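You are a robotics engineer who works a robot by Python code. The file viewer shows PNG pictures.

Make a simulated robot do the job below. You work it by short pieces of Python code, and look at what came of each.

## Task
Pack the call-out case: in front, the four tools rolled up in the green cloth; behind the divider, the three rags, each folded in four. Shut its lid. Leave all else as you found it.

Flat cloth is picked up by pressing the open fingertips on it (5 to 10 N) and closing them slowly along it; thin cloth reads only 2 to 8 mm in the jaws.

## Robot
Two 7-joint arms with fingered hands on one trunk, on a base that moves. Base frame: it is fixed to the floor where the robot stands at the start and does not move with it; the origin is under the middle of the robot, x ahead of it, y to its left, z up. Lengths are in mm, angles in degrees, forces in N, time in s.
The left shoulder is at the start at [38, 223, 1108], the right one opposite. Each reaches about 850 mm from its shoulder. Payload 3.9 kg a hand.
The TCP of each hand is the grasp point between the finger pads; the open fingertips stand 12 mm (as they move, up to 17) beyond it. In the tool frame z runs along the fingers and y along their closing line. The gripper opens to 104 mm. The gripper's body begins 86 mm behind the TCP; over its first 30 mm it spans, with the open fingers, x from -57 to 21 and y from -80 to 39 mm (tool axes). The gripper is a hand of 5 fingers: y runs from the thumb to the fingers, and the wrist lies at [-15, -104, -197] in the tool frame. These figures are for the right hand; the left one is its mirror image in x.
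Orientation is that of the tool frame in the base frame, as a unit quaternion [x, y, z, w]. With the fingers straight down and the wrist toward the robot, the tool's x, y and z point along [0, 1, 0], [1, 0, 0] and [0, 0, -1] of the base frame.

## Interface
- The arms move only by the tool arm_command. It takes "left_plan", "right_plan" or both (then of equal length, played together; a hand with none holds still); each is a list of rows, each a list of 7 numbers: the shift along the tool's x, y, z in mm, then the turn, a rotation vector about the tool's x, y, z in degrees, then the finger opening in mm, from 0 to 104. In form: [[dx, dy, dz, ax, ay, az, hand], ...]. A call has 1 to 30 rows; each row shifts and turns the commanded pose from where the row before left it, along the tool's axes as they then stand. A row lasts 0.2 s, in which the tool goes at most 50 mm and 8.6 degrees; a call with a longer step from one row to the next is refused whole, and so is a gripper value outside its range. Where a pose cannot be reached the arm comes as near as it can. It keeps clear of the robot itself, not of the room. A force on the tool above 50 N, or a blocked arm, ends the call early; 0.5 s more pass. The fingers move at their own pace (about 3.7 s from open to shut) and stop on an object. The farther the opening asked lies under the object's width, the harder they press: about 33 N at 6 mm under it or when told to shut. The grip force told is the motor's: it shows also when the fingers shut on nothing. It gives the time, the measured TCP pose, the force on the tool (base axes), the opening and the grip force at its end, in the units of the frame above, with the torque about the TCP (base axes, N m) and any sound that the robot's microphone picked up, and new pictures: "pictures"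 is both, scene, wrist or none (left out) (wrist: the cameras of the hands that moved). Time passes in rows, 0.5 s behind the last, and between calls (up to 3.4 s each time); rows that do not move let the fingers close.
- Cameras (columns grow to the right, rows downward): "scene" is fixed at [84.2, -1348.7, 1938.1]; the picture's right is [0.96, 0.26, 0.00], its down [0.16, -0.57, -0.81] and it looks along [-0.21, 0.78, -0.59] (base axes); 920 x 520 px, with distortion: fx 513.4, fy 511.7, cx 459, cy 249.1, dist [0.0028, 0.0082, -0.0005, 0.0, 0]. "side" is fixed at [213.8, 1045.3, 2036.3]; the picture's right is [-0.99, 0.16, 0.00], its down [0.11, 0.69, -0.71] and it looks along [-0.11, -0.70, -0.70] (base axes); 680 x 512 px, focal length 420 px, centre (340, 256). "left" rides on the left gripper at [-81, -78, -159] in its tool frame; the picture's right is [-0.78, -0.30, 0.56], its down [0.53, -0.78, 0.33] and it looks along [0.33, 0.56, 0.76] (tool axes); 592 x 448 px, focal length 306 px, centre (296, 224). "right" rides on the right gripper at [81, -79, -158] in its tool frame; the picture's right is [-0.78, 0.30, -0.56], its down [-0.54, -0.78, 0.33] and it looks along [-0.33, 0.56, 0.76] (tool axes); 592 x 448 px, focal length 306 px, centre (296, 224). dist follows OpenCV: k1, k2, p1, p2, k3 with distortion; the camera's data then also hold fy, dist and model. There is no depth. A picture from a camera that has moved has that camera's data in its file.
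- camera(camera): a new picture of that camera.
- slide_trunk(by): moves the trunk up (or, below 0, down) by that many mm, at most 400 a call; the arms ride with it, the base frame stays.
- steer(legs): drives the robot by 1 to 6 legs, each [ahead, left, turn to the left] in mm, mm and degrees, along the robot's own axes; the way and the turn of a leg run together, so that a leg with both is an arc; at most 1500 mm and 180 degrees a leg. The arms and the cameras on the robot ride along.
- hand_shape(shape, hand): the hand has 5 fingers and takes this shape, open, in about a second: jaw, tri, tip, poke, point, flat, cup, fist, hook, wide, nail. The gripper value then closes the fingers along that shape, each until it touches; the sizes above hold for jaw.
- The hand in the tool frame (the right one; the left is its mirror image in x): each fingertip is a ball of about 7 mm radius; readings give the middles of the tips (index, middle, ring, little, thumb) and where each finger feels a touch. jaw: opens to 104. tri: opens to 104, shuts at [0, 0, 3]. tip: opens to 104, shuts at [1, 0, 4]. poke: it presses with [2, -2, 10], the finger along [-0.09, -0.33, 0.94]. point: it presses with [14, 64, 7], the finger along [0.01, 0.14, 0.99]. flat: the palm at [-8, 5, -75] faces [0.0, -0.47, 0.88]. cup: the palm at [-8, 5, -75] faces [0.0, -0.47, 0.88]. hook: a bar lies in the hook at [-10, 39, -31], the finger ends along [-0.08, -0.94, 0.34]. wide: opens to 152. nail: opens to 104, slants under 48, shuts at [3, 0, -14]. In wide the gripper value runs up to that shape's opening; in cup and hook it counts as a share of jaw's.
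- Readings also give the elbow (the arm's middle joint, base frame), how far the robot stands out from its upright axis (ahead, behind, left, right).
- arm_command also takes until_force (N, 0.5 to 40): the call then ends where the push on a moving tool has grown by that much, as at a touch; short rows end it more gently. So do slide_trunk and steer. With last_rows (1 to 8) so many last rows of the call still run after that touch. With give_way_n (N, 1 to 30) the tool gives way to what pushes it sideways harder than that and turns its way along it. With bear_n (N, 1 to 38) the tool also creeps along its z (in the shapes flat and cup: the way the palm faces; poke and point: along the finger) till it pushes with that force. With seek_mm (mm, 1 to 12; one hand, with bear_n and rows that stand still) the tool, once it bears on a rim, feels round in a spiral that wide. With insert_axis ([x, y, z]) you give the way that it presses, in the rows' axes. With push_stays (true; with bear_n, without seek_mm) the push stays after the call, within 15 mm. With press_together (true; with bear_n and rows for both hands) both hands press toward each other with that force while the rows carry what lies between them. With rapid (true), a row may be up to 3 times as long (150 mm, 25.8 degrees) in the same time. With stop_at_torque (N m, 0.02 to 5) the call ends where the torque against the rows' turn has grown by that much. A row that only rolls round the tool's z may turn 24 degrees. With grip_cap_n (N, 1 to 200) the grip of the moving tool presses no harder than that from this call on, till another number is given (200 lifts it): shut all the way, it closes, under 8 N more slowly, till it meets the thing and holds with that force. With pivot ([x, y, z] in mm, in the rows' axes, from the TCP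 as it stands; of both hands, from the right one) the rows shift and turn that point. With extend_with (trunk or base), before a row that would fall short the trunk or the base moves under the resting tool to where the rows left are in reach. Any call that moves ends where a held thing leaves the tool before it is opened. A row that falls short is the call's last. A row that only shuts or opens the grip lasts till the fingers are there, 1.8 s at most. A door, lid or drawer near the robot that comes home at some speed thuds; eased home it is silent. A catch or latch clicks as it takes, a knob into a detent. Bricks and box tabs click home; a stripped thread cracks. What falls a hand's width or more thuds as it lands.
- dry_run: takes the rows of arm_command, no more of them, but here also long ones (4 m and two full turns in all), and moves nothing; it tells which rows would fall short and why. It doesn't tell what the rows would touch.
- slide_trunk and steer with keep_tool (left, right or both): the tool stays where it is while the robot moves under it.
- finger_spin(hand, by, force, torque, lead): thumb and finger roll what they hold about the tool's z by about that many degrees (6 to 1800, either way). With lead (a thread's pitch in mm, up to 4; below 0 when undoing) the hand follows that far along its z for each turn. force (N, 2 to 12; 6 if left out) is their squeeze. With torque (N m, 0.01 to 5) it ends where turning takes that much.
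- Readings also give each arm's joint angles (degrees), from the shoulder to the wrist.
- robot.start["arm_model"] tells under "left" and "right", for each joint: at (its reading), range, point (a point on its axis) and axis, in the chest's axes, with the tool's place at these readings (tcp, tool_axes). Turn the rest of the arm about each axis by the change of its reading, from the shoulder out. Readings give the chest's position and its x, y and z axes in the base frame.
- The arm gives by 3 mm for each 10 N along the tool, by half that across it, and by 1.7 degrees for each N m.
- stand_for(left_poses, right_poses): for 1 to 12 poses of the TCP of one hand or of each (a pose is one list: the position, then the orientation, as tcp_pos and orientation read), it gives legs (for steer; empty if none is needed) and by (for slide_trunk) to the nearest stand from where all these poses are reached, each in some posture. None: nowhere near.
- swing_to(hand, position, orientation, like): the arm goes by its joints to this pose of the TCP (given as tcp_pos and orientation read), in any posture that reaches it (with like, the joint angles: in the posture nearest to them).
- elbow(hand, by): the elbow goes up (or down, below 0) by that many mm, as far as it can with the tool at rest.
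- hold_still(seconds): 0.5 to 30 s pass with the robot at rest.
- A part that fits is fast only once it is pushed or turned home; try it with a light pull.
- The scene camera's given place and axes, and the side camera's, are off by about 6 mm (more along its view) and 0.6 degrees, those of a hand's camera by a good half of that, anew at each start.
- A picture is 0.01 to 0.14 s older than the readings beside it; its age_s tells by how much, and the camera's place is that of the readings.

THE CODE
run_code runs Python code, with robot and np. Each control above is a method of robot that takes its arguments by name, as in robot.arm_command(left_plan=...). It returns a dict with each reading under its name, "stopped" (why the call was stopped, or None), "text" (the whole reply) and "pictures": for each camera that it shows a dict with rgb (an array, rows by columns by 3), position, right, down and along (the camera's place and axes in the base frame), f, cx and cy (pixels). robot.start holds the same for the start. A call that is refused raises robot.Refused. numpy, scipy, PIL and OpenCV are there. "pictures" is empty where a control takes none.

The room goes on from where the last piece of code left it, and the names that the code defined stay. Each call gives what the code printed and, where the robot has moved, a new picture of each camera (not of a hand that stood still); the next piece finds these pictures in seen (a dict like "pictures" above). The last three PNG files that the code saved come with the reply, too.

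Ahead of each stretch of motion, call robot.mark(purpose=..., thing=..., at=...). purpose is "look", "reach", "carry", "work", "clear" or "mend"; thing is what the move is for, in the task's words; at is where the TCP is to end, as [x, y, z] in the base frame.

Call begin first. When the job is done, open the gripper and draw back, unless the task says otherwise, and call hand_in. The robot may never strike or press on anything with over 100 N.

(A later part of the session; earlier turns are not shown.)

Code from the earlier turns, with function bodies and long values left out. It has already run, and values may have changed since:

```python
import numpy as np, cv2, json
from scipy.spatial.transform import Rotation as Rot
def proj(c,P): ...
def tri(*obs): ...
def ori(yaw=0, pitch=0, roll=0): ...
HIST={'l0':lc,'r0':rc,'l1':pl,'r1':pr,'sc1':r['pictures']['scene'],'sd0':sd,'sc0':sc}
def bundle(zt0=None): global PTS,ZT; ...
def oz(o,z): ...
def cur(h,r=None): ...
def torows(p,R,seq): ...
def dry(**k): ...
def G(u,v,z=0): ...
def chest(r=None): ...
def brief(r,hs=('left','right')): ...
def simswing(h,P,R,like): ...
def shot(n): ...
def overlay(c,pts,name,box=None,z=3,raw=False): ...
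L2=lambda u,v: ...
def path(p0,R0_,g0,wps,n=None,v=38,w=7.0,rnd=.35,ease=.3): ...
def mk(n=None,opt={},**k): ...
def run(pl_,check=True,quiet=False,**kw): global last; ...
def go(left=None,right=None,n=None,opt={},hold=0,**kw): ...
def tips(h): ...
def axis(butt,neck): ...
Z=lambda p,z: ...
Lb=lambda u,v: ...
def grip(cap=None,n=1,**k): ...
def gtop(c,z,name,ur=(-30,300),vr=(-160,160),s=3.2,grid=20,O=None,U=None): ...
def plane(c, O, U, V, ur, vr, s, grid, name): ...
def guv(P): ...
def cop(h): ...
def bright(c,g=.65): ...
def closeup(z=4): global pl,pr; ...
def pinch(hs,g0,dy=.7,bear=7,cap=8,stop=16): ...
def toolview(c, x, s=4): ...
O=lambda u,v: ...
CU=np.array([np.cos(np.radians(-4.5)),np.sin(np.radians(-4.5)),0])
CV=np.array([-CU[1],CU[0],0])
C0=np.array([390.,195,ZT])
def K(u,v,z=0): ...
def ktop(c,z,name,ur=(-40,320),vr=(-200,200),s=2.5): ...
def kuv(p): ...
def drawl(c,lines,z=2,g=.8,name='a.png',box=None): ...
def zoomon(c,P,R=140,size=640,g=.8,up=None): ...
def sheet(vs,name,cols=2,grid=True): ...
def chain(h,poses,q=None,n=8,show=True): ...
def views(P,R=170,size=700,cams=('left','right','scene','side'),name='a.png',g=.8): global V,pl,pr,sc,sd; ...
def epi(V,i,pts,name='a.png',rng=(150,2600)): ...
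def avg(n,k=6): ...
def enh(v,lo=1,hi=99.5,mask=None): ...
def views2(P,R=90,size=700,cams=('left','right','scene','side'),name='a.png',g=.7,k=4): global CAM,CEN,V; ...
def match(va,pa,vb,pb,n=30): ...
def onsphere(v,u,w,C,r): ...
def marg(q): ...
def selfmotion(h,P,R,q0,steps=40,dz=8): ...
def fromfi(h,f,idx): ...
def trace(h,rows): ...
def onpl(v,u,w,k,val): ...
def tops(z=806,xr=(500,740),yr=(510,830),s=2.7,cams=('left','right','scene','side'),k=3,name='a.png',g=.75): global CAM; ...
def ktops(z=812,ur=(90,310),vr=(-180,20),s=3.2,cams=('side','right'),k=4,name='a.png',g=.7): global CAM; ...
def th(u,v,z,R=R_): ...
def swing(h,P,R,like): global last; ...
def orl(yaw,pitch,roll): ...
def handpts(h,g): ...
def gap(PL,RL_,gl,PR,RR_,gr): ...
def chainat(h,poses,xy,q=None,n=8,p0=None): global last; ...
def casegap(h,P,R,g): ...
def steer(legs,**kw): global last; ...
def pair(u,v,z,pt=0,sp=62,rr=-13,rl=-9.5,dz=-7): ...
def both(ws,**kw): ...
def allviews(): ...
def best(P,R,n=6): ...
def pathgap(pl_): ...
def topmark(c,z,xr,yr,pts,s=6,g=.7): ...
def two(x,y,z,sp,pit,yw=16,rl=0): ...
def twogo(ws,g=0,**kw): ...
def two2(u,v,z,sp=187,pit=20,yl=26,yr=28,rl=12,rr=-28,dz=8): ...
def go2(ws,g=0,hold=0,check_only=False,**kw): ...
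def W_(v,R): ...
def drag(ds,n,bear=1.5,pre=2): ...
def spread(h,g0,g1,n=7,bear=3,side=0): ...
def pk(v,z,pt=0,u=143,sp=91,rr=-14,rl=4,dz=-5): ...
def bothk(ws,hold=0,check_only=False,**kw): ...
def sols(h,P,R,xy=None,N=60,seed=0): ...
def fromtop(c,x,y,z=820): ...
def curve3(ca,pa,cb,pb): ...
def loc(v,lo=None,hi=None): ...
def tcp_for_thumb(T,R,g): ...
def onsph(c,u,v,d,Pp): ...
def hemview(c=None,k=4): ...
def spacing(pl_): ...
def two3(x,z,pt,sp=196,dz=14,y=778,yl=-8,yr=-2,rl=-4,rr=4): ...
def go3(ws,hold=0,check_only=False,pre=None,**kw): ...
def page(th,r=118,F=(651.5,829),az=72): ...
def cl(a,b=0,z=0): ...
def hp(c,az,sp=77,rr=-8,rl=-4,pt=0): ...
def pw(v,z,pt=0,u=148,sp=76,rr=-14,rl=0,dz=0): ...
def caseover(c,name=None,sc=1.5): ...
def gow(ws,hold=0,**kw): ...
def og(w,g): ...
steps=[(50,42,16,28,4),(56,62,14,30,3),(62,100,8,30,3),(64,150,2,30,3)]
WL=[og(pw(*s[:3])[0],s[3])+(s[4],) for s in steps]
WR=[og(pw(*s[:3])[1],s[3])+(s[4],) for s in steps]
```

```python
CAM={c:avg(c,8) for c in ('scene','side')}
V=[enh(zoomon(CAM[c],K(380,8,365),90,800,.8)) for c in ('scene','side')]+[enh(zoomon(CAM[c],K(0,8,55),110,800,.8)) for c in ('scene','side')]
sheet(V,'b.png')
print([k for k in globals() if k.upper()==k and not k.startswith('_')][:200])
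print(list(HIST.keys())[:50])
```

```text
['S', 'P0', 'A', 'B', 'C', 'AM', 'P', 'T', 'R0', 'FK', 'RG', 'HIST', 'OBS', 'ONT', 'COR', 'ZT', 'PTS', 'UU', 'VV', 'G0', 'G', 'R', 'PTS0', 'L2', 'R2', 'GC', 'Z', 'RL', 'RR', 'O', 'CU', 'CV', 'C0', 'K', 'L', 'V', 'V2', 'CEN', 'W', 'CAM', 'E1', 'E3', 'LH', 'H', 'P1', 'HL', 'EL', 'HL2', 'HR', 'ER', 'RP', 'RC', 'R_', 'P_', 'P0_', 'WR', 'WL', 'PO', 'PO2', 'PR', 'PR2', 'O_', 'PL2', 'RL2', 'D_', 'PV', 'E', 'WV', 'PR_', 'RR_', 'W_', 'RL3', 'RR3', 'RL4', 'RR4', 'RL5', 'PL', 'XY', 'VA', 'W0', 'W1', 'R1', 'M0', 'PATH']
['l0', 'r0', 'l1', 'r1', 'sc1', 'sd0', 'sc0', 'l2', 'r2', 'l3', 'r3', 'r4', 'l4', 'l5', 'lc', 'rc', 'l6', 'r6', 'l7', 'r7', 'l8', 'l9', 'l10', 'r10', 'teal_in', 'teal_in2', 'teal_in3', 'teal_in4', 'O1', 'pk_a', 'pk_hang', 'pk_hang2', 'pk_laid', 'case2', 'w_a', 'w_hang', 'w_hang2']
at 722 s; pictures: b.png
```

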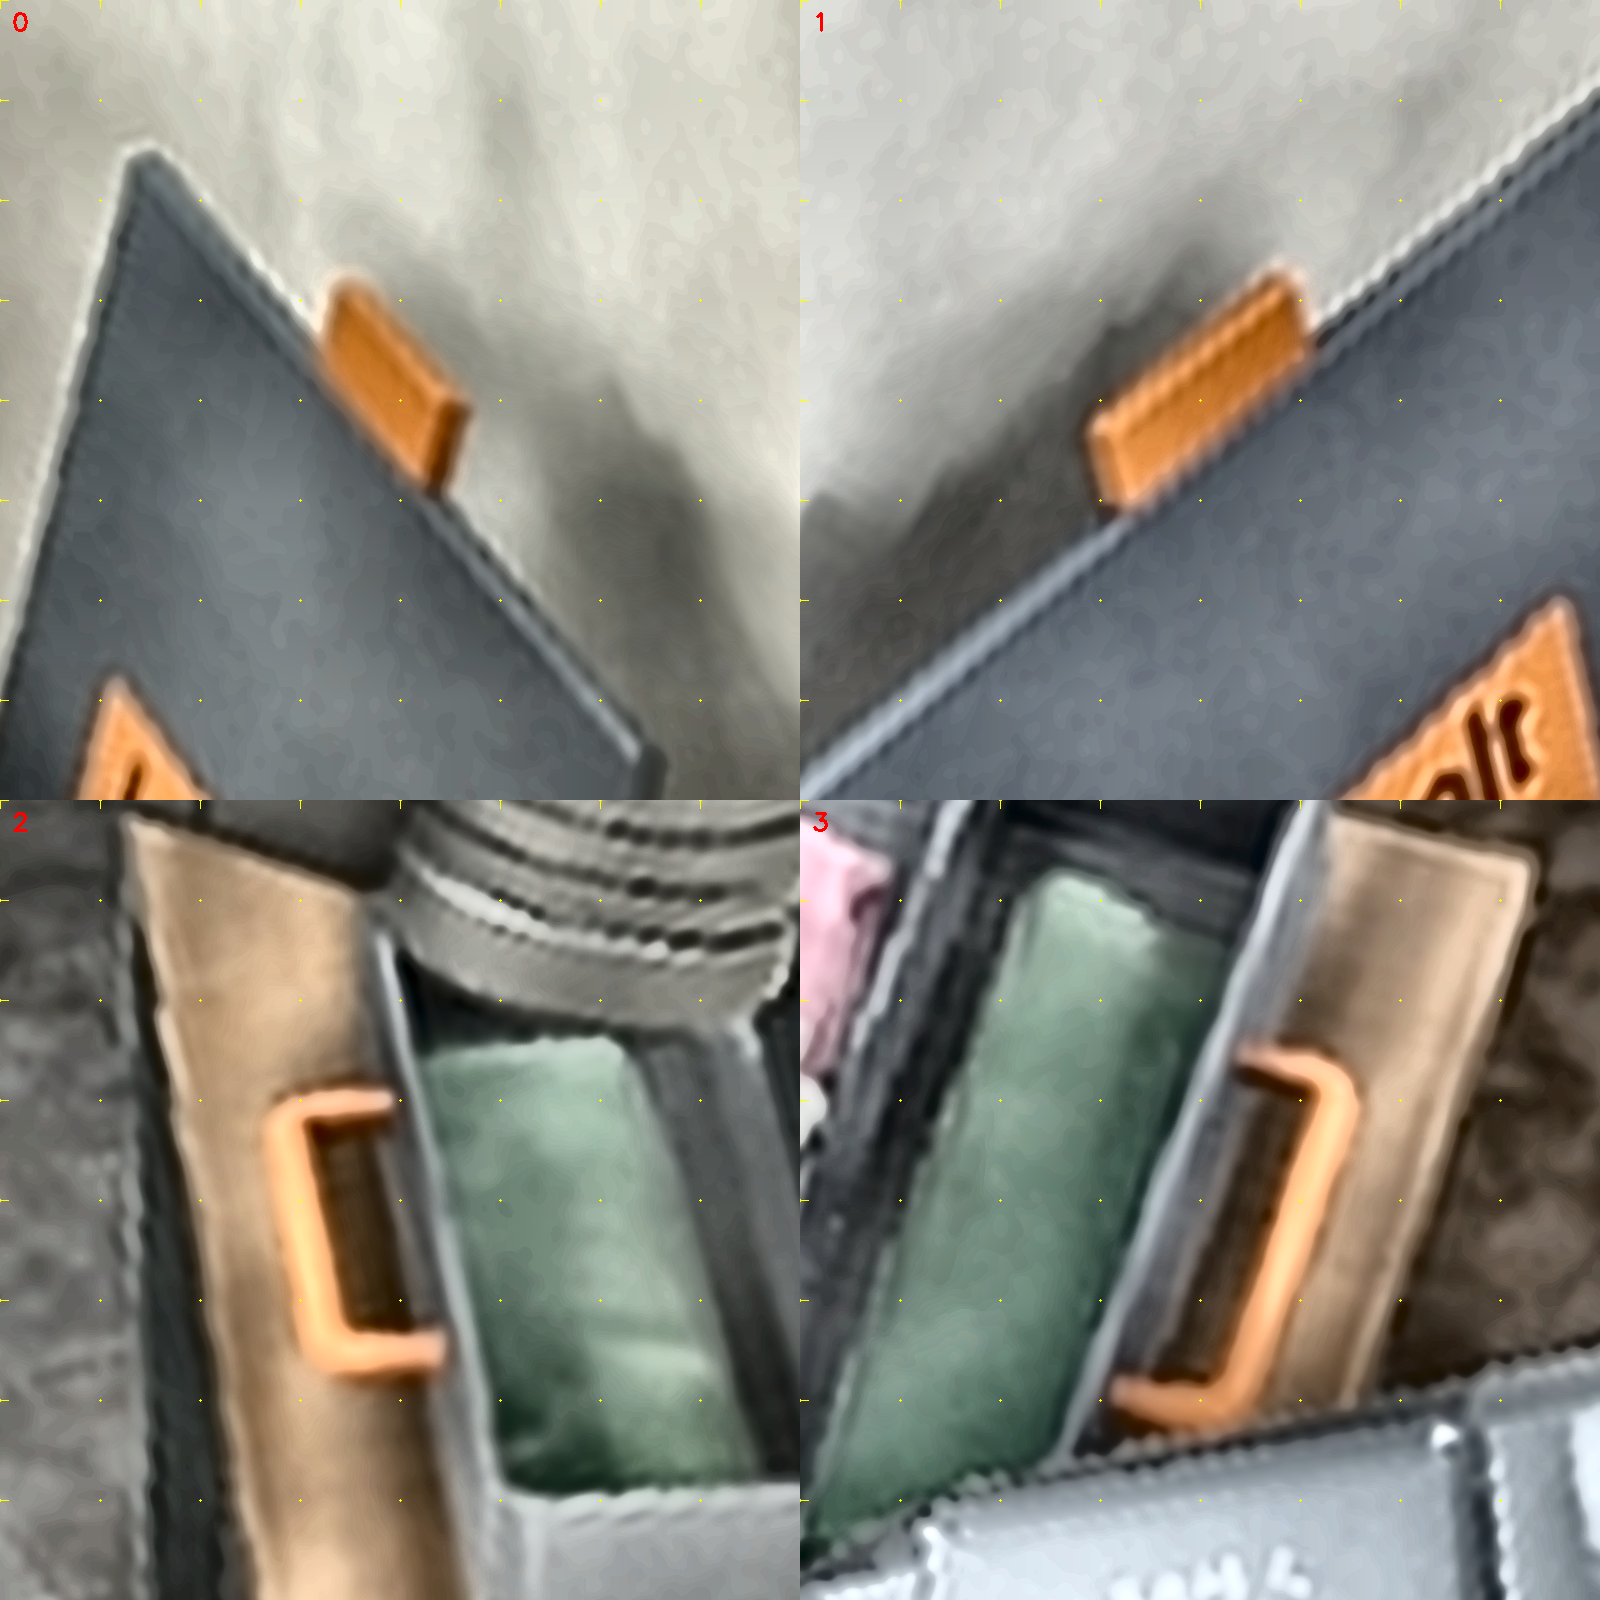

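```python
def tk(*o):
    P,e=tri(*o);return kuv(P),e
print('tab left top front',tk((V[0],335,288),(V[1],312,440)))
print('tab right top front',tk((V[0],442,405),(V[1],490,280)))
print('tab right top back',tk((V[0],470,403),(V[1],478,268)))
print('tab left bottom front',tk((V[0],322,360),(V[1],328,512)))
print('tab right bottom front',tk((V[0],422,490),(V[1],510,350)))
print('handle root R',tk((V[2],440,552),(V[3],445,255)))
print('handle root L',tk((V[2],388,303),(V[3],318,592)))
print('handle corner R',tk((V[2],325,550),(V[3],538,285)))
print('handle corner L',tk((V[2],288,315),(V[3],425,605)))
```

```text
tab left top front (array([377.3,  43.5, 378.4]), [0.4, 0.4])
tab right top front (array([378.6, -24.7, 378.7]), [0.6, 0.6])
tab right top back (array([383.9, -26.8, 378.8]), [0.0, 0.0])
tab left bottom front (array([373.5,  43.7, 360.3]), [0.4, 0.4])
tab right bottom front (array([373.6, -26.1, 359.5]), [0.8, 0.8])
handle root R (array([  4. , -51.1,  45.4]), [0.0, 0.0])
handle root L (array([ 4.4, 69.7, 46.1]), [0.6, 0.6])
handle corner R (array([-25.5, -47.4,  46.2]), [1.3, 1.3])
handle corner L (array([-24.5,  66. ,  46.7]), [0.5, 0.5])
at 722 s; pictures: none, as the robot has not moved
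```

```python
HG=np.array([295.,80.]);ZZ=np.array([0,0,1.])
def lidf(ph):
    a=np.radians(ph);return -np.cos(a)*CU+np.sin(a)*ZZ,np.sin(a)*CU+np.cos(a)*ZZ
def lidpose(ph,dl,rho,r=300,g=12,v=8,dn=0):
    rh,nh=lidf(ph);R=np.c_[np.cross(nh,-rh),nh,-rh]
    R=R@Rot.from_euler('y',rho,degrees=True).as_matrix()@Rot.from_euler('x',-dl,degrees=True).as_matrix()
    # middle between the tips lies in the lid's plane; r is the mean radius of the outer of thumb and index
    mid=np.array([0,0,3.5]);th=R@np.array([0,-7-g/2,-.5]);ix=R@np.array([6,7+g/2,.5])
    c=K(HG[0],v,HG[1])+rh*(r-max(th@rh,ix@rh))+nh*dn
    return c-R@mid,R,g
def dl_(ph):return np.interp(ph,[0,106],[-30,22])
for rho in (0,20,35):
    print('rho',rho)
    P,R,g=lidpose(106,22,rho);print(kuv(P),R[:,2].round(2),R[:,1].round(2))
    chain('right',[(K(150,20,250),ori(60,5,-10)),(K(250,5,380),ori(20,10,0)),lidpose(106,22,rho,r=335)[:2]]+[lidpose(ph,dl_(ph),rho)[:2] for ph in (106,85,60,40,20,0)])
```

```text
rho 0
[376.1   8.  367.6] [ 0.1 -0.  -1. ] [ 1.  -0.1  0.1]
right [ 541.  203. 1050.] q [86.0, 39.0, -86.0, 114.0, 69.0, -53.0, 13.0] err 0.3 elbow [ 342. -170. 1224.] wrist [ 464.  108. 1237.]
right [ 640.  180. 1180.] q [97.0, 32.0, -79.0, 98.0, 65.0, -69.0, 46.0] err 0.0 elbow [ 367. -134. 1282.] wrist [ 516.  119. 1356.]
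right [ 775.  173. 1201.] q [102.0, 7.0, -82.0, 50.0, 63.0, -73.0, 45.0] err 0.1 elbow [ 411.   -3. 1311.] wrist [ 650.  168. 1386.]
right [ 766.  173. 1168.] q [99.0, 10.0, -83.0, 57.0, 60.0, -72.0, 50.0] err 0.1 elbow [ 411.  -21. 1293.] wrist [ 640.  168. 1353.]
right [ 658.  182. 1180.] q [100.0, 25.0, -86.0, 99.0, 48.0, -83.0, 76.0] err 0.3 elbow [ 384.  -98. 1299.] wrist [ 501.  179. 1339.]
right [ 534.  192. 1142.] q [97.0, 27.0, -93.0, 132.0, 30.0, -102.0, 100.0] err 0.0 elbow [ 382. -109. 1280.] wrist [ 345.  192. 1263.]
right [ 456.  198. 1074.] q [117.0, -4.0, -130.0, 141.0, 36.0, -112.0, 154.0] err 9.9 elbow [ 391.   61. 1379.] wrist [ 254.  211. 1155.]
right [406. 202. 983.] q [110.0, -20.0, -144.0, 138.0, 36.0, -112.0, 169.0] err 51.4 elbow [ 393.  143. 1330.] wrist [ 227.  204. 1084.]
right [390. 203. 882.] q [95.0, -20.0, -144.0, 125.0, 39.0, -112.0, 169.0] err 112.8 elbow [ 406.  143. 1251.] wrist [ 228.  245. 1028.]
rho 20
[375.6   6.9 365.7] [ 0.1  0.3 -0.9] [ 1.  -0.2  0.1]
right [ 541.  203. 1050.] q [86.0, 39.0, -86.0, 114.0, 69.0, -53.0, 13.0] err 0.3 elbow [ 342. -170. 1224.] wrist [ 464.  108. 1237.]
right [ 640.  180. 1180.] q [97.0, 32.0, -79.0, 98.0, 65.0, -69.0, 46.0] err 0.0 elbow [ 367. -134. 1282.] wrist [ 516.  119. 1356.]
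right [ 775.  172. 1199.] q [97.0, 15.0, -76.0, 59.0, 65.0, -67.0, 58.0] err 0.0 elbow [ 405.  -50. 1285.] wrist [ 642.  119. 1371.]
right [ 765.  172. 1166.] q [94.0, 18.0, -78.0, 65.0, 62.0, -65.0, 63.0] err 0.0 elbow [ 402.  -65. 1267.] wrist [ 632.  119. 1338.]
right [ 658.  181. 1178.] q [92.0, 34.0, -78.0, 104.0, 48.0, -70.0, 83.0] err 0.3 elbow [ 363. -144. 1257.] wrist [ 497.  120. 1321.]
right [ 534.  190. 1141.] q [85.0, 42.0, -84.0, 137.0, 21.0, -81.0, 100.0] err 0.0 elbow [ 334. -179. 1222.] wrist [ 349.  123. 1247.]
right [ 455.  197. 1074.] q [81.0, 31.0, -116.0, 141.0, -19.0, -97.0, 116.0] err 40.2 elbow [ 364. -134. 1188.] wrist [ 279.  148. 1116.]
right [405. 201. 983.] q [72.0, 24.0, -140.0, 139.0, -47.0, -112.0, 117.0] err 37.0 elbow [ 366. -101. 1133.] wrist [ 198.  127. 1024.]
right [389. 202. 882.] q [55.0, 21.0, -143.0, 115.0, -65.0, -112.0, 118.0] err 0.0 elbow [ 326.  -82. 1050.] wrist [178. 128. 890.]
rho 35
[375.2   6.1 364.5] [ 0.2  0.5 -0.8] [ 1.  -0.3  0. ]
right [ 541.  203. 1050.] q [86.0, 39.0, -86.0, 114.0, 69.0, -53.0, 13.0] err 0.3 elbow [ 342. -170. 1224.] wrist [ 464.  108. 1237.]
right [ 640.  180. 1180.] q [97.0, 32.0, -79.0, 98.0, 65.0, -69.0, 46.0] err 0.0 elbow [ 367. -134. 1282.] wrist [ 516.  119. 1356.]
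right [ 774.  171. 1198.] q [92.0, 21.0, -72.0, 65.0, 65.0, -61.0, 69.0] err 0.0 elbow [ 397.  -80. 1260.] wrist [ 633.   87. 1350.]
right [ 765.  172. 1165.] q [89.0, 23.0, -73.0, 71.0, 62.0, -59.0, 73.0] err 0.0 elbow [ 392.  -93. 1242.] wrist [ 624.   88. 1316.]
right [ 658.  180. 1176.] q [84.0, 39.0, -73.0, 107.0, 46.0, -58.0, 89.0] err 0.0 elbow [ 343. -169. 1222.] wrist [ 497.   81. 1296.]
right [ 535.  190. 1140.] q [71.0, 51.0, -75.0, 137.0, 16.0, -60.0, 101.0] err 0.0 elbow [ 286. -213. 1177.] wrist [ 360.   77. 1222.]
right [ 455.  196. 1074.] q [55.0, 56.0, -89.0, 141.0, -30.0, -51.0, 112.0] err 26.4 elbow [ 236. -229. 1129.] wrist [ 298.   66. 1105.]
right [405. 200. 983.] q [46.0, 53.0, -109.0, 138.0, -65.0, -63.0, 114.0] err 23.9 elbow [ 221. -218. 1092.] wrist [ 223.   75. 1014.]
right [389. 201. 882.] q [37.0, 45.0, -114.0, 115.0, -89.0, -70.0, 122.0] err 0.0 elbow [ 214. -186. 1043.] wrist [204.  75. 890.]
at 722 s; pictures: none, as the robot has not moved
```

```python
HP=np.array([K(*p) for a,b in [((4,-50,46),(-25,-50,46)),((-25,-50,46),(-25,68,46)),((-25,68,46),(4,68,46))] for p in np.linspace(a,b,15)])
def clr(P,R,g,ph):
    a=handpts('right',g);A=P+a[:,:3]@R.T;r=a[:,3]
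    hd=(np.linalg.norm(A[:,None]-HP[None],axis=2)-r[:,None]-6).min()
    d=A-C0;u=d@CU;v=d@CV;z=d[:,2]
    def box(x,lo,hi):return np.maximum(np.maximum(lo-x,x-hi),0)
    bench=(np.sqrt(box(u,-50,450)**2+box(z,-40,0)**2)-r).min()
    case=(np.sqrt(box(u,4,292)**2+box(v,-160,178)**2+box(z,0,77)**2)-r).min()
    rh,nh=lidf(ph);e=A-K(HG[0],0,HG[1]);rr=e@rh;nn=e@nh
    lid=np.minimum(np.sqrt(box(rr,0,291)**2+box(v,-160,178)**2+box(nn,-3,3)**2),np.sqrt(box(rr,0,311)**2+box(v,-26,44)**2+box(nn,-3,3)**2))-r
    return dict(handle=round(hd),bench=round(bench),case=round(case),lid=round(lid.min()),at=a[lid.argmin(),:3].round().tolist(),wall=round((472-u-r).min()))
for rho,ds in ((50,([0,60,106],[-28,-15,10])),(65,([0,60,106],[-25,-15,5])),(80,([0,60,106],[-22,-10,0]))):
    print('rho',rho);f=lambda ph:np.interp(ph,*ds)
    L_=[lidpose(ph,f(ph),rho,g=14,v=-8) for ph in (106,85,60,40,20,0)]
    chain('right',[(K(150,10,250),ori(70,5,-10)),(K(250,-30,380),ori(30,15,15)),lidpose(106,f(106),rho,r=335,v=-20)[:2]]+[x[:2] for x in L_])
    for x,ph in zip(L_,(106,85,60,40,20,0)):print('   ',ph,clr(*x,ph))
```

```text
rho 50
right [ 540.  193. 1050.] q [86.0, 42.0, -86.0, 111.0, 81.0, -50.0, -6.0] err 0.2 elbow [ 334. -179. 1226.] wrist [ 481.   86. 1237.]
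right [ 637.  145. 1180.] q [93.0, 44.0, -77.0, 95.0, 90.0, -50.0, 21.0] err 0.0 elbow [ 327. -187. 1258.] wrist [ 541.   14. 1333.]
right [ 773.  142. 1199.] q [94.0, 26.0, -77.0, 57.0, 96.0, -53.0, 56.0] err 0.0 elbow [ 385. -105. 1266.] wrist [ 658.    6. 1334.]
right [ 764.  155. 1165.] q [91.0, 27.0, -79.0, 62.0, 93.0, -49.0, 61.0] err 0.1 elbow [ 382. -113. 1250.] wrist [ 649.   19. 1301.]
right [ 657.  163. 1177.] q [88.0, 46.0, -80.0, 97.0, 80.0, -37.0, 71.0] err 0.0 elbow [ 318. -196. 1239.] wrist [ 536.   10. 1285.]
right [ 535.  173. 1140.] q [78.0, 61.0, -79.0, 126.0, 52.0, -28.0, 80.0] err 0.0 elbow [ 245. -245. 1209.] wrist [ 414.    6. 1226.]
right [ 456.  179. 1073.] q [41.0, 66.0, -64.0, 140.0, -1.0, -24.0, 95.0] err 0.0 elbow [ 176. -255. 1135.] wrist [ 321.   11. 1131.]
right [404. 183. 983.] q [-11.0, 50.0, -33.0, 133.0, -56.0, -3.0, 103.0] err 0.2 elbow [  47. -200. 1028.] wrist [ 261.   14. 1013.]
right [387. 185. 882.] q [-29.0, 15.0, -9.0, 111.0, -54.0, 41.0, 62.0] err 0.3 elbow [-49. -28. 957.] wrist [241.  15. 882.]
    106 {'handle': 464, 'bench': 332, 'case': 269, 'lid': 0, 'at': [-43.0, 14.0, -13.0], 'wall': 53}
    85 {'handle': 400, 'bench': 346, 'case': 269, 'lid': 3, 'at': [0.0, -15.0, 3.0], 'wall': 160}
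    60 {'handle': 302, 'bench': 317, 'case': 240, 'lid': 2, 'at': [0.0, -15.0, 3.0], 'wall': 273}
    40 {'handle': 211, 'bench': 253, 'case': 176, 'lid': 2, 'at': [0.0, -21.0, -12.0], 'wall': 353}
    20 {'handle': 113, 'bench': 161, 'case': 84, 'lid': 0, 'at': [0.0, -21.0, -12.0], 'wall': 411}
    0 {'handle': 7, 'bench': 58, 'case': 0, 'lid': -2, 'at': [0.0, -21.0, -12.0], 'wall': 437}
rho 65
right [ 540.  193. 1050.] q [86.0, 42.0, -86.0, 111.0, 81.0, -50.0, -6.0] err 0.2 elbow [ 334. -179. 1226.] wrist [ 481.   86. 1237.]
right [ 637.  145. 1180.] q [93.0, 44.0, -77.0, 95.0, 90.0, -50.0, 21.0] err 0.0 elbow [ 327. -187. 1258.] wrist [ 541.   14. 1333.]
right [ 773.  142. 1198.] q [88.0, 28.0, -72.0, 56.0, 108.0, -47.0, 53.0] err 0.0 elbow [ 378. -119. 1235.] wrist [ 661.  -26. 1294.]
right [ 764.  154. 1164.] q [84.0, 30.0, -74.0, 61.0, 106.0, -43.0, 55.0] err 0.1 elbow [ 374. -125. 1219.] wrist [ 652.  -14. 1261.]
right [ 658.  163. 1176.] q [78.0, 47.0, -73.0, 94.0, 99.0, -27.0, 54.0] err 0.0 elbow [ 307. -201. 1199.] wrist [ 547.  -21. 1240.]
right [ 536.  172. 1138.] q [66.0, 61.0, -73.0, 119.0, 92.0, -10.0, 38.0] err 0.2 elbow [ 232. -247. 1178.] wrist [ 437.  -24. 1181.]
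right [ 456.  179. 1072.] q [40.0, 66.0, -66.0, 129.0, 69.0, 5.0, 28.0] err 0.3 elbow [ 171. -257. 1136.] wrist [ 356.  -20. 1095.]
right [404. 183. 983.] q [29.0, 65.0, -76.0, 123.0, 49.0, 27.0, 14.0] err 0.0 elbow [ 151. -249. 1107.] wrist [305. -17. 988.]
right [386. 184. 881.] q [22.0, 54.0, -82.0, 102.0, 33.0, 46.0, 2.0] err 0.0 elbow [ 153. -217. 1053.] wrist [289. -17. 870.]
    106 {'handle': 456, 'bench': 321, 'case': 259, 'lid': -6, 'at': [-41.0, 4.0, -101.0], 'wall': 52}
    85 {'handle': 395, 'bench': 335, 'case': 258, 'lid': -3, 'at': [-41.0, 4.0, -101.0], 'wall': 157}
    60 {'handle': 300, 'bench': 308, 'case': 231, 'lid': 2, 'at': [0.0, -15.0, 3.0], 'wall': 267}
    40 {'handle': 208, 'bench': 252, 'case': 175, 'lid': 2, 'at': [0.0, -15.0, 3.0], 'wall': 345}
    20 {'handle': 110, 'bench': 147, 'case': 84, 'lid': 1, 'at': [0.0, -21.0, -12.0], 'wall': 403}
    0 {'handle': 3, 'bench': 36, 'case': 0, 'lid': 0, 'at': [0.0, -21.0, -12.0], 'wall': 431}
rho 80
right [ 540.  193. 1050.] q [86.0, 42.0, -86.0, 111.0, 81.0, -50.0, -6.0] err 0.2 elbow [ 334. -179. 1226.] wrist [ 481.   86. 1237.]
right [ 637.  145. 1180.] q [93.0, 44.0, -77.0, 95.0, 90.0, -50.0, 21.0] err 0.0 elbow [ 327. -187. 1258.] wrist [ 541.   14. 1333.]
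right [ 773.  141. 1197.] q [80.0, 29.0, -66.0, 55.0, 121.0, -43.0, 45.0] err 0.0 elbow [ 373. -122. 1198.] wrist [ 663.  -47. 1244.]
right [ 764.  154. 1163.] q [76.0, 30.0, -67.0, 59.0, 121.0, -38.0, 45.0] err 0.0 elbow [ 367. -126. 1179.] wrist [ 654.  -35. 1211.]
right [ 658.  162. 1174.] q [63.0, 45.0, -60.0, 91.0, 119.0, -23.0, 33.0] err 0.0 elbow [ 298. -192. 1141.] wrist [ 552.  -34. 1187.]
right [ 537.  172. 1136.] q [31.0, 48.0, -37.0, 112.0, 124.0, -21.0, -4.0] err 0.0 elbow [ 206. -201. 1056.] wrist [ 450.  -34. 1121.]
right [ 458.  178. 1070.] q [5.0, 38.0, -19.0, 117.0, 128.0, -35.0, -41.0] err 0.0 elbow [ 119. -156.  984.] wrist [ 390.  -33. 1044.]
right [407. 182. 982.] q [-8.0, 28.0, -12.0, 109.0, 130.0, -55.0, -75.0] err 0.0 elbow [  60. -103.  952.] wrist [355. -33. 954.]
right [388. 184. 881.] q [-9.0, 20.0, -11.0, 91.0, 128.0, -73.0, -107.0] err 0.0 elbow [ 56. -65. 937.] wrist [347. -35. 858.]
    106 {'handle': 434, 'bench': 308, 'case': 251, 'lid': -15, 'at': [-26.0, 4.0, -101.0], 'wall': 51}
    85 {'handle': 367, 'bench': 327, 'case': 250, 'lid': -17, 'at': [-25.0, -12.0, -109.0], 'wall': 155}
    60 {'handle': 276, 'bench': 279, 'case': 209, 'lid': -14, 'at': [-39.0, -28.0, -118.0], 'wall': 261}
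    40 {'handle': 199, 'bench': 202, 'case': 137, 'lid': -17, 'at': [-39.0, -28.0, -118.0], 'wall': 337}
    20 {'handle': 102, 'bench': 112, 'case': 54, 'lid': -18, 'at': [-38.0, -44.0, -126.0], 'wall': 393}
    0 {'handle': 1, 'bench': 17, 'case': -18, 'lid': -18, 'at': [-15.0, -65.0, -140.0], 'wall': 422}
at 722 s; pictures: none, as the robot has not moved
```

```python
def LP(ph,g=15,r=301,v=-2,dn=0,rm=46):
    return lidpose(ph,np.interp(ph,[0,40,70,106],[-25,-22,-10,8]),np.interp(ph,[0,70,106],[rm,rm,34]),r=r,g=g,v=v,dn=dn)
for rm in (40,46,52):
    Wp=[(K(150,15,250),ori(68,5,-8),30),(K(255,-15,385),ori(28,12,15),38),LP(106,40,345,-12)]+[LP(ph,rm=rm) for ph in (106,95,85,75,65,55,45,35,25,15,8,0)]
    d=dry(right=Wp);print(rm,d['text'][:600])
    print([ (ph,clr(*LP(ph,rm=rm),ph)['lid'],clr(*LP(ph,rm=rm),ph)['at']) for ph in (106,85,60,40,20,0)],clr(*LP(0,rm=rm),0))
chain('right',[w[:2] for w in Wp[:3]]+[LP(ph)[:2] for ph in (106,85,60,45,30,15,0)])
```

```text
40 right hand would fall short: row 11, 12 (row 11: joint 4 at its end (1 is at the shoulder); short by 27.0 mm and 4.0 degrees; another posture of the arm reaches the last pose; with extend_with the robot looks for a place from which the rows are in reach)
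right fingertips at the last pose, as now bent (base frame): [[393.0, 204.0, 899.0], [403.0, 190.0, 899.0], [410.0, 174.0, 901.0], [411.0, 156.0, 908.0], [380.0, 188.0, 859.0]]
[(106, 1, [-43.0, 14.0, -13.0]), (85, 3, [0.0, -16.0, 3.0]), (60, 3, [0.0, -16.0, 3.0]), (40, 1, [0.0, -22.0, -12.0]), (20, 1, [0.0, -22.0, -12.0]), (0, 0, [0.0, -22.0, -12.0])] {'handle': 5, 'bench': 55, 'case': 1, 'lid': 0, 'at': [0.0, -22.0, -12.0], 'wall': 444}
46 every row is in reach
right fingertips at the last pose, as now bent (base frame): [[391.0, 204.0, 899.0], [403.0, 192.0, 899.0], [411.0, 177.0, 901.0], [414.0, 159.0, 908.0], [380.0, 187.0, 859.0]]
[(106, 1, [-43.0, 14.0, -13.0]), (85, 3, [0.0, -16.0, 3.0]), (60, 3, [0.0, -16.0, 3.0]), (40, 1, [0.0, -22.0, -12.0]), (20, 1, [0.0, -22.0, -12.0]), (0, 0, [0.0, -22.0, -12.0])] {'handle': 5, 'bench': 55, 'case': 1, 'lid': 0, 'at': [0.0, -22.0, -12.0], 'wall': 441}
52 every row is in reach
right fingertips at the last pose, as now bent (base frame): [[390.0, 204.0, 899.0], [402.0, 193.0, 899.0], [412.0, 179.0, 901.0], [417.0, 161.0, 908.0], [381.0, 186.0, 859.0]]
[(106, 1, [-43.0, 14.0, -13.0]), (85, 3, [0.0, -16.0, 3.0]), (60, 3, [0.0, -16.0, 3.0]), (40, 1, [0.0, -22.0, -12.0]), (20, 0, [0.0, -22.0, -12.0]), (0, 0, [0.0, -22.0, -12.0])] {'handle': 4, 'bench': 54, 'case': 1, 'lid': 0, 'at': [0.0, -22.0, -12.0], 'wall': 437}
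right [ 541.  198. 1050.] q [86.0, 41.0, -86.0, 110.0, 82.0, -50.0, -3.0] err 0.2 elbow [ 338. -175. 1226.] wrist [ 484.   90. 1237.]
right [ 643.  160. 1185.] q [95.0, 40.0, -78.0, 92.0, 89.0, -54.0, 25.0] err 0.0 elbow [ 342. -170. 1268.] wrist [ 549.   36. 1346.]
right [ 776.  151. 1209.] q [100.0, 15.0, -79.0, 41.0, 94.0, -66.0, 44.0] err 0.1 elbow [ 403.  -47. 1301.] wrist [ 681.   44. 1381.]
right [ 766.  161. 1168.] q [96.0, 19.0, -81.0, 51.0, 91.0, -61.0, 50.0] err 0.1 elbow [ 400.  -68. 1279.] wrist [ 670.   55. 1340.]
right [ 658.  170. 1179.] q [93.0, 42.0, -81.0, 96.0, 78.0, -47.0, 71.0] err 0.0 elbow [ 333. -180. 1258.] wrist [ 539.   35. 1313.]
right [ 535.  179. 1141.] q [80.0, 59.0, -79.0, 128.0, 45.0, -34.0, 87.0] err 0.0 elbow [ 256. -240. 1213.] wrist [ 406.   23. 1235.]
right [ 473.  184. 1093.] q [62.0, 64.0, -76.0, 140.0, 14.0, -33.0, 94.0] err 0.0 elbow [ 215. -252. 1170.] wrist [ 338.   25. 1172.]
right [ 426.  188. 1031.] q [32.0, 64.0, -70.0, 141.0, -32.0, -29.0, 105.0] err 4.4 elbow [ 160. -249. 1111.] wrist [ 282.   27. 1082.]
right [396. 190. 959.] q [6.0, 58.0, -63.0, 130.0, -90.0, -27.0, 132.0] err 0.1 elbow [ 101. -227. 1057.] wrist [240.  31. 981.]
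right [386. 191. 881.] q [8.0, 51.0, -74.0, 109.0, -125.0, -45.0, 151.0] err 0.0 elbow [ 110. -200. 1024.] wrist [229.  32. 870.]
at 722 s; pictures: scene, side
```

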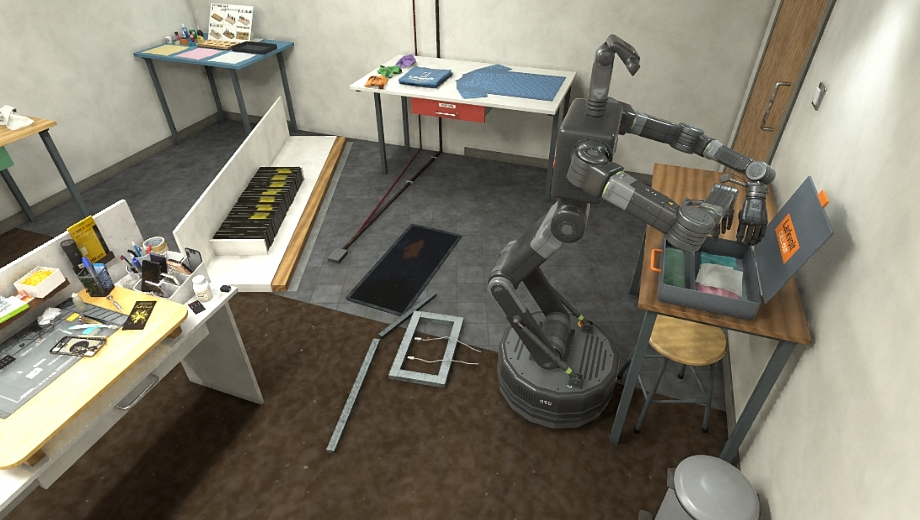

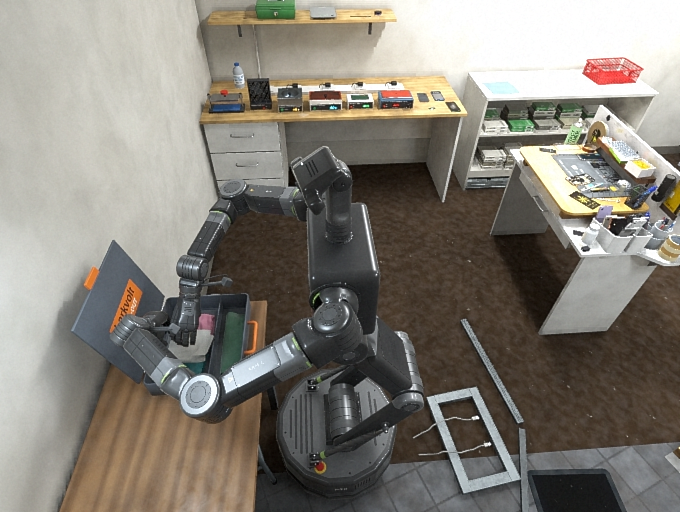

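```python
WR=[(K(150,20,250),ori(70,5,-8),30,5),(K(255,-15,392),ori(30,12,15),38,8),LP(106,40,345,-12)+(6,)]
WL=[(K(215,150,200),ori(-92,5,0),36,5),(K(185,280,215),ori(-85,12,0),44,8),(K(160,330,215),ori(-80,16,0),50,6)]
pl_=mk(None,{},left=WL,right=WR);print(pathgap(pl_),len(pl_['left']))
p,R=cur('right');cs=[]
for row in pl_['right']:
    p=p+R@np.array(row[:3]);R=R@Rot.from_rotvec(row[3:6],degrees=True).as_matrix();cs.append(clr(p,R,row[6],106)['lid'])
print(cs);chain('left',[w[:2] for w in WL])
assert min(cs)>8
robot.mark(purpose='reach',thing="the case's lid, by its tab",at=LP(106,40,345,-12)[0].round().tolist())
go(left=WL,right=WR,hold=1)
CAM={c:avg(c,6) for c in ('left','right','scene','side')}
V=[enh(zoomon(CAM['right'],K(378,8,370),70,800,.8)),enh(zoomon(CAM['scene'],K(378,8,380),110,800,.8)),enh(zoomon(CAM['left'],K(160,10,30),200,800,.7)),enh(zoomon(CAM['side'],K(150,10,30),220,800,.7))];sheet(V,'b.png')
```

```text
(2, 21, (np.float64(-0.0), [-11.0, 31.0, -66.0], [-44.0, 36.0, -32.0])) 21
[121, 123, 127, 130, 133, 132, 128, 120, 109, 99, 90, 81, 70, 58, 48, 36, 20, 7, 7, 14, 24]
left [ 616.  328. 1000.] q [73.0, 36.0, -71.0, 79.0, 107.0, -67.0, -53.0] err 0.1 elbow [ 405.  644. 1167.] wrist [ 635.  448. 1187.]
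left [ 596.  460. 1015.] q [65.0, 57.0, -64.0, 86.0, 118.0, -67.0, -63.0] err 0.0 elbow [ 327.  737. 1170.] wrist [ 599.  604. 1186.]
left [ 575.  511. 1015.] q [59.0, 67.0, -60.0, 89.0, 126.0, -64.0, -68.0] err 0.1 elbow [ 279.  771. 1178.] wrist [ 563.  666. 1176.]
Traceback (most recent call last):
  File "code357", line 8, in <module>
    assert min(cs)>8
           ^^^^^^^^^
AssertionError
at 722 s; pictures: none, as the robot has not moved
```

```python
WR=[(K(135,15,235),ori(82,2,-12),30,5),(K(250,-15,412),ori(34,12,12),38,9),LP(106,40,348,-12)+(6,)]
WL=[(K(232,170,195),ori(-94,3,0),36,5),(K(195,285,215),ori(-86,12,0),44,9),(K(160,330,215),ori(-80,16,0),50,6)]
pl_=mk(None,{},left=WL,right=WR);g_=pathgap(pl_);print(g_,len(pl_['left']))
p,R=cur('right');cs=[]
for row in pl_['right']:
    p=p+R@np.array(row[:3]);R=R@Rot.from_rotvec(row[3:6],degrees=True).as_matrix();cs.append(clr(p,R,row[6],106)['lid'])
print(cs)
assert min(cs)>12 and g_[2][0]>9
robot.mark(purpose='reach',thing="the case's lid, by its tab",at=LP(106,40,348,-12)[0].round().tolist())
go(left=WL,right=WR,hold=1)
CAM={c:avg(c,6) for c in ('left','right','scene','side')}
V=[enh(zoomon(CAM['right'],K(378,8,370),70,800,.8)),enh(zoomon(CAM['scene'],K(378,8,380),110,800,.8)),enh(zoomon(CAM['left'],K(160,10,30),200,800,.7)),enh(zoomon(CAM['side'],K(150,10,30),220,800,.7))];sheet(V,'b.png')
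```

```text
(1, 22, (np.float64(18.5), [-9.0, 35.0, -43.0], [-43.0, 22.0, -13.0])) 22
[123, 128, 133, 139, 144, 146, 143, 136, 127, 117, 108, 99, 90, 81, 71, 59, 44, 27, 15, 13, 17, 26]
t 727.5 stopped None
left [ 576.5  512.6 1016.1] z [0.05, -0.27, -0.96] y [0.16, -0.95, 0.28] F [-0.3, -0.8, -0.2] w 49.2 gf 0.1 q [59.0, 66.0, -60.0, 89.0, 125.0, -64.0, -67.0]
right [ 778.1  150.9 1210.4] z [-0.05, 0.56, -0.83] y [0.97, -0.15, -0.17] F [-0.5, 0.1, -0.2] w 40.0 gf 0.0 q [101.0, 15.0, -81.0, 40.0, 96.0, -65.0, 43.0]
   left joints allow a turn about the tool's z of [130.0, -210.0]
   right joints allow a turn about the tool's z of [20.0, -50.0]
at 728 s; pictures: scene, right, left, side, b.png
```

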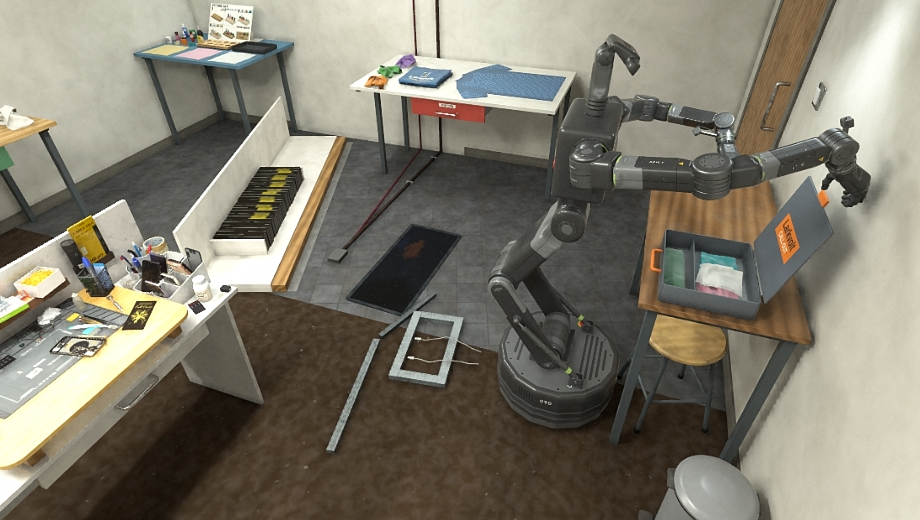

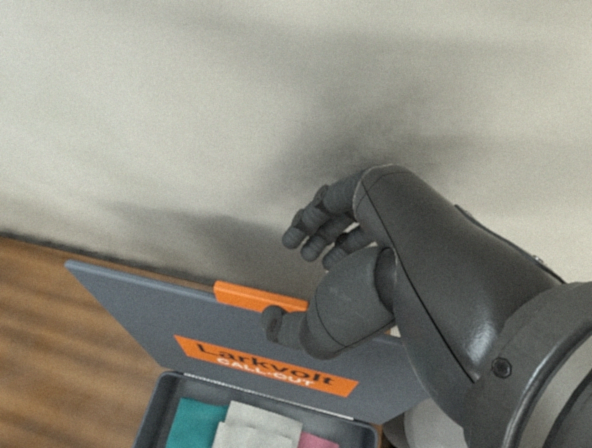

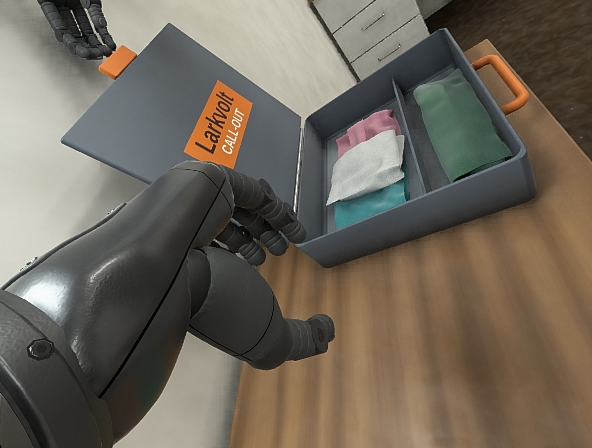

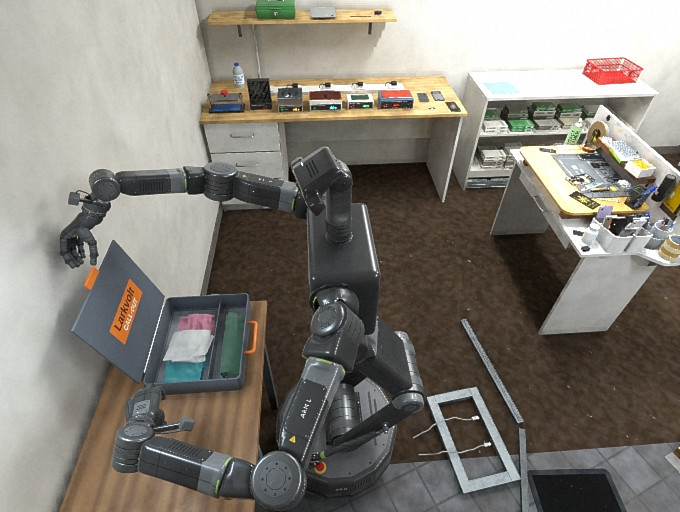

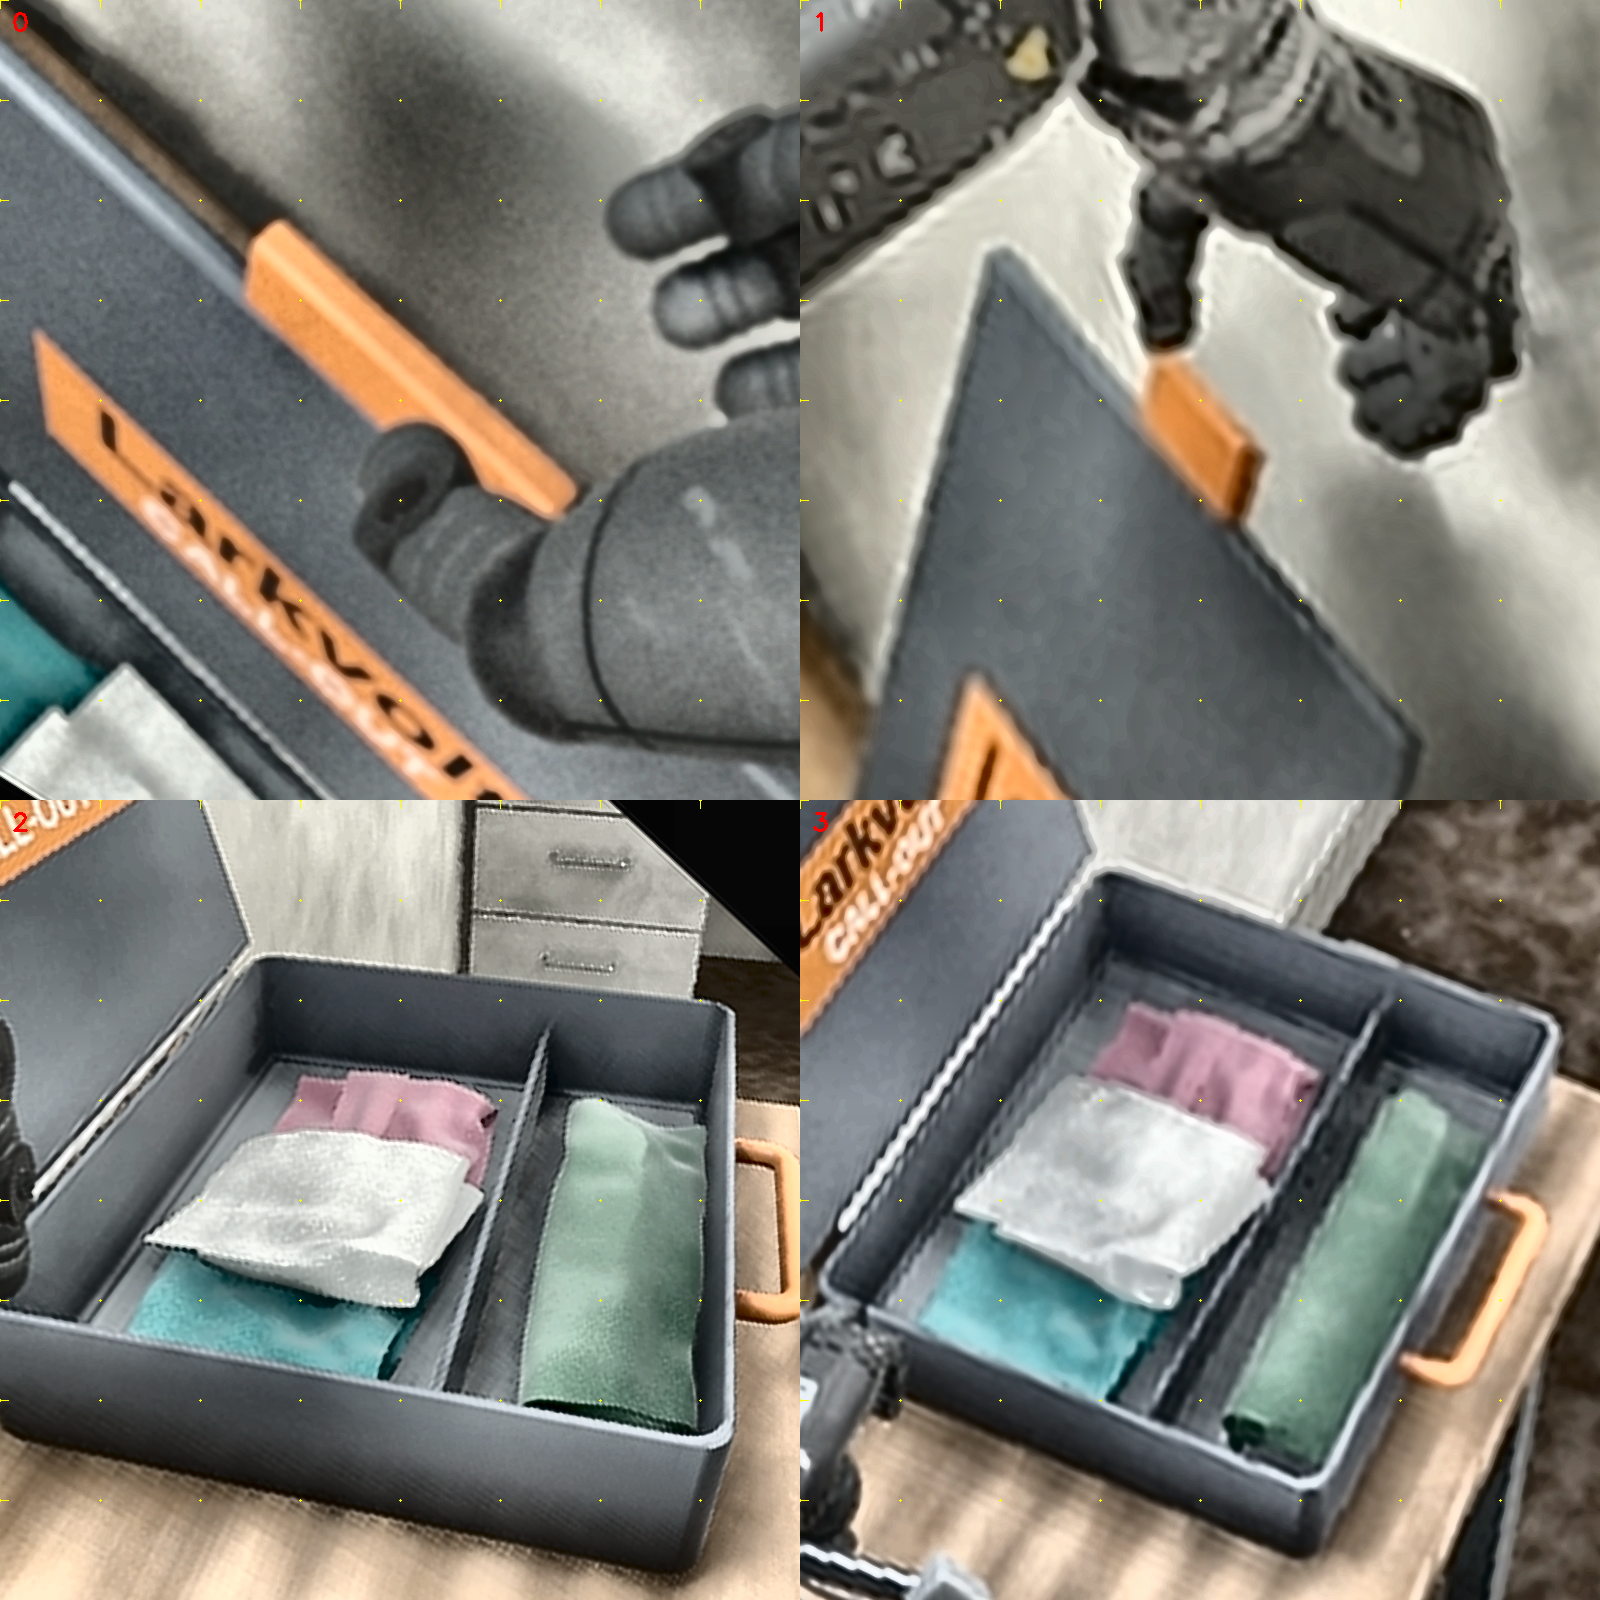

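```python
print('tab LTF',tk((V[0],258,238),(V[1],352,365)))
print('tab RTB',tk((V[0],578,492),(V[1],463,458)))
print('tab LBF',tk((V[0],244,292),(V[1],343,415)))
V=[enh(zoomon(CAM[c],K(293,8,80),190,800,.8)) for c in ('left','right','scene','side')]
for v_ in V:
    for vv in (-150,8,168):
        x,y=proj(v_,np.array([K(295,vv,80)]))[0];cv2.circle(v_['rgb'],(int(x),int(y)),3,(255,0,0),-1)
sheet(V,'b.png')
```

```text
tab LTF (array([379.6,  46.2, 374.4]), [2.1, 2.1])
tab RTB (array([385. , -25.4, 376.1]), [0.8, 0.8])
tab LBF (array([374.5,  44.8, 360.2]), [0.3, 0.3])
at 728 s; pictures: b.png
```

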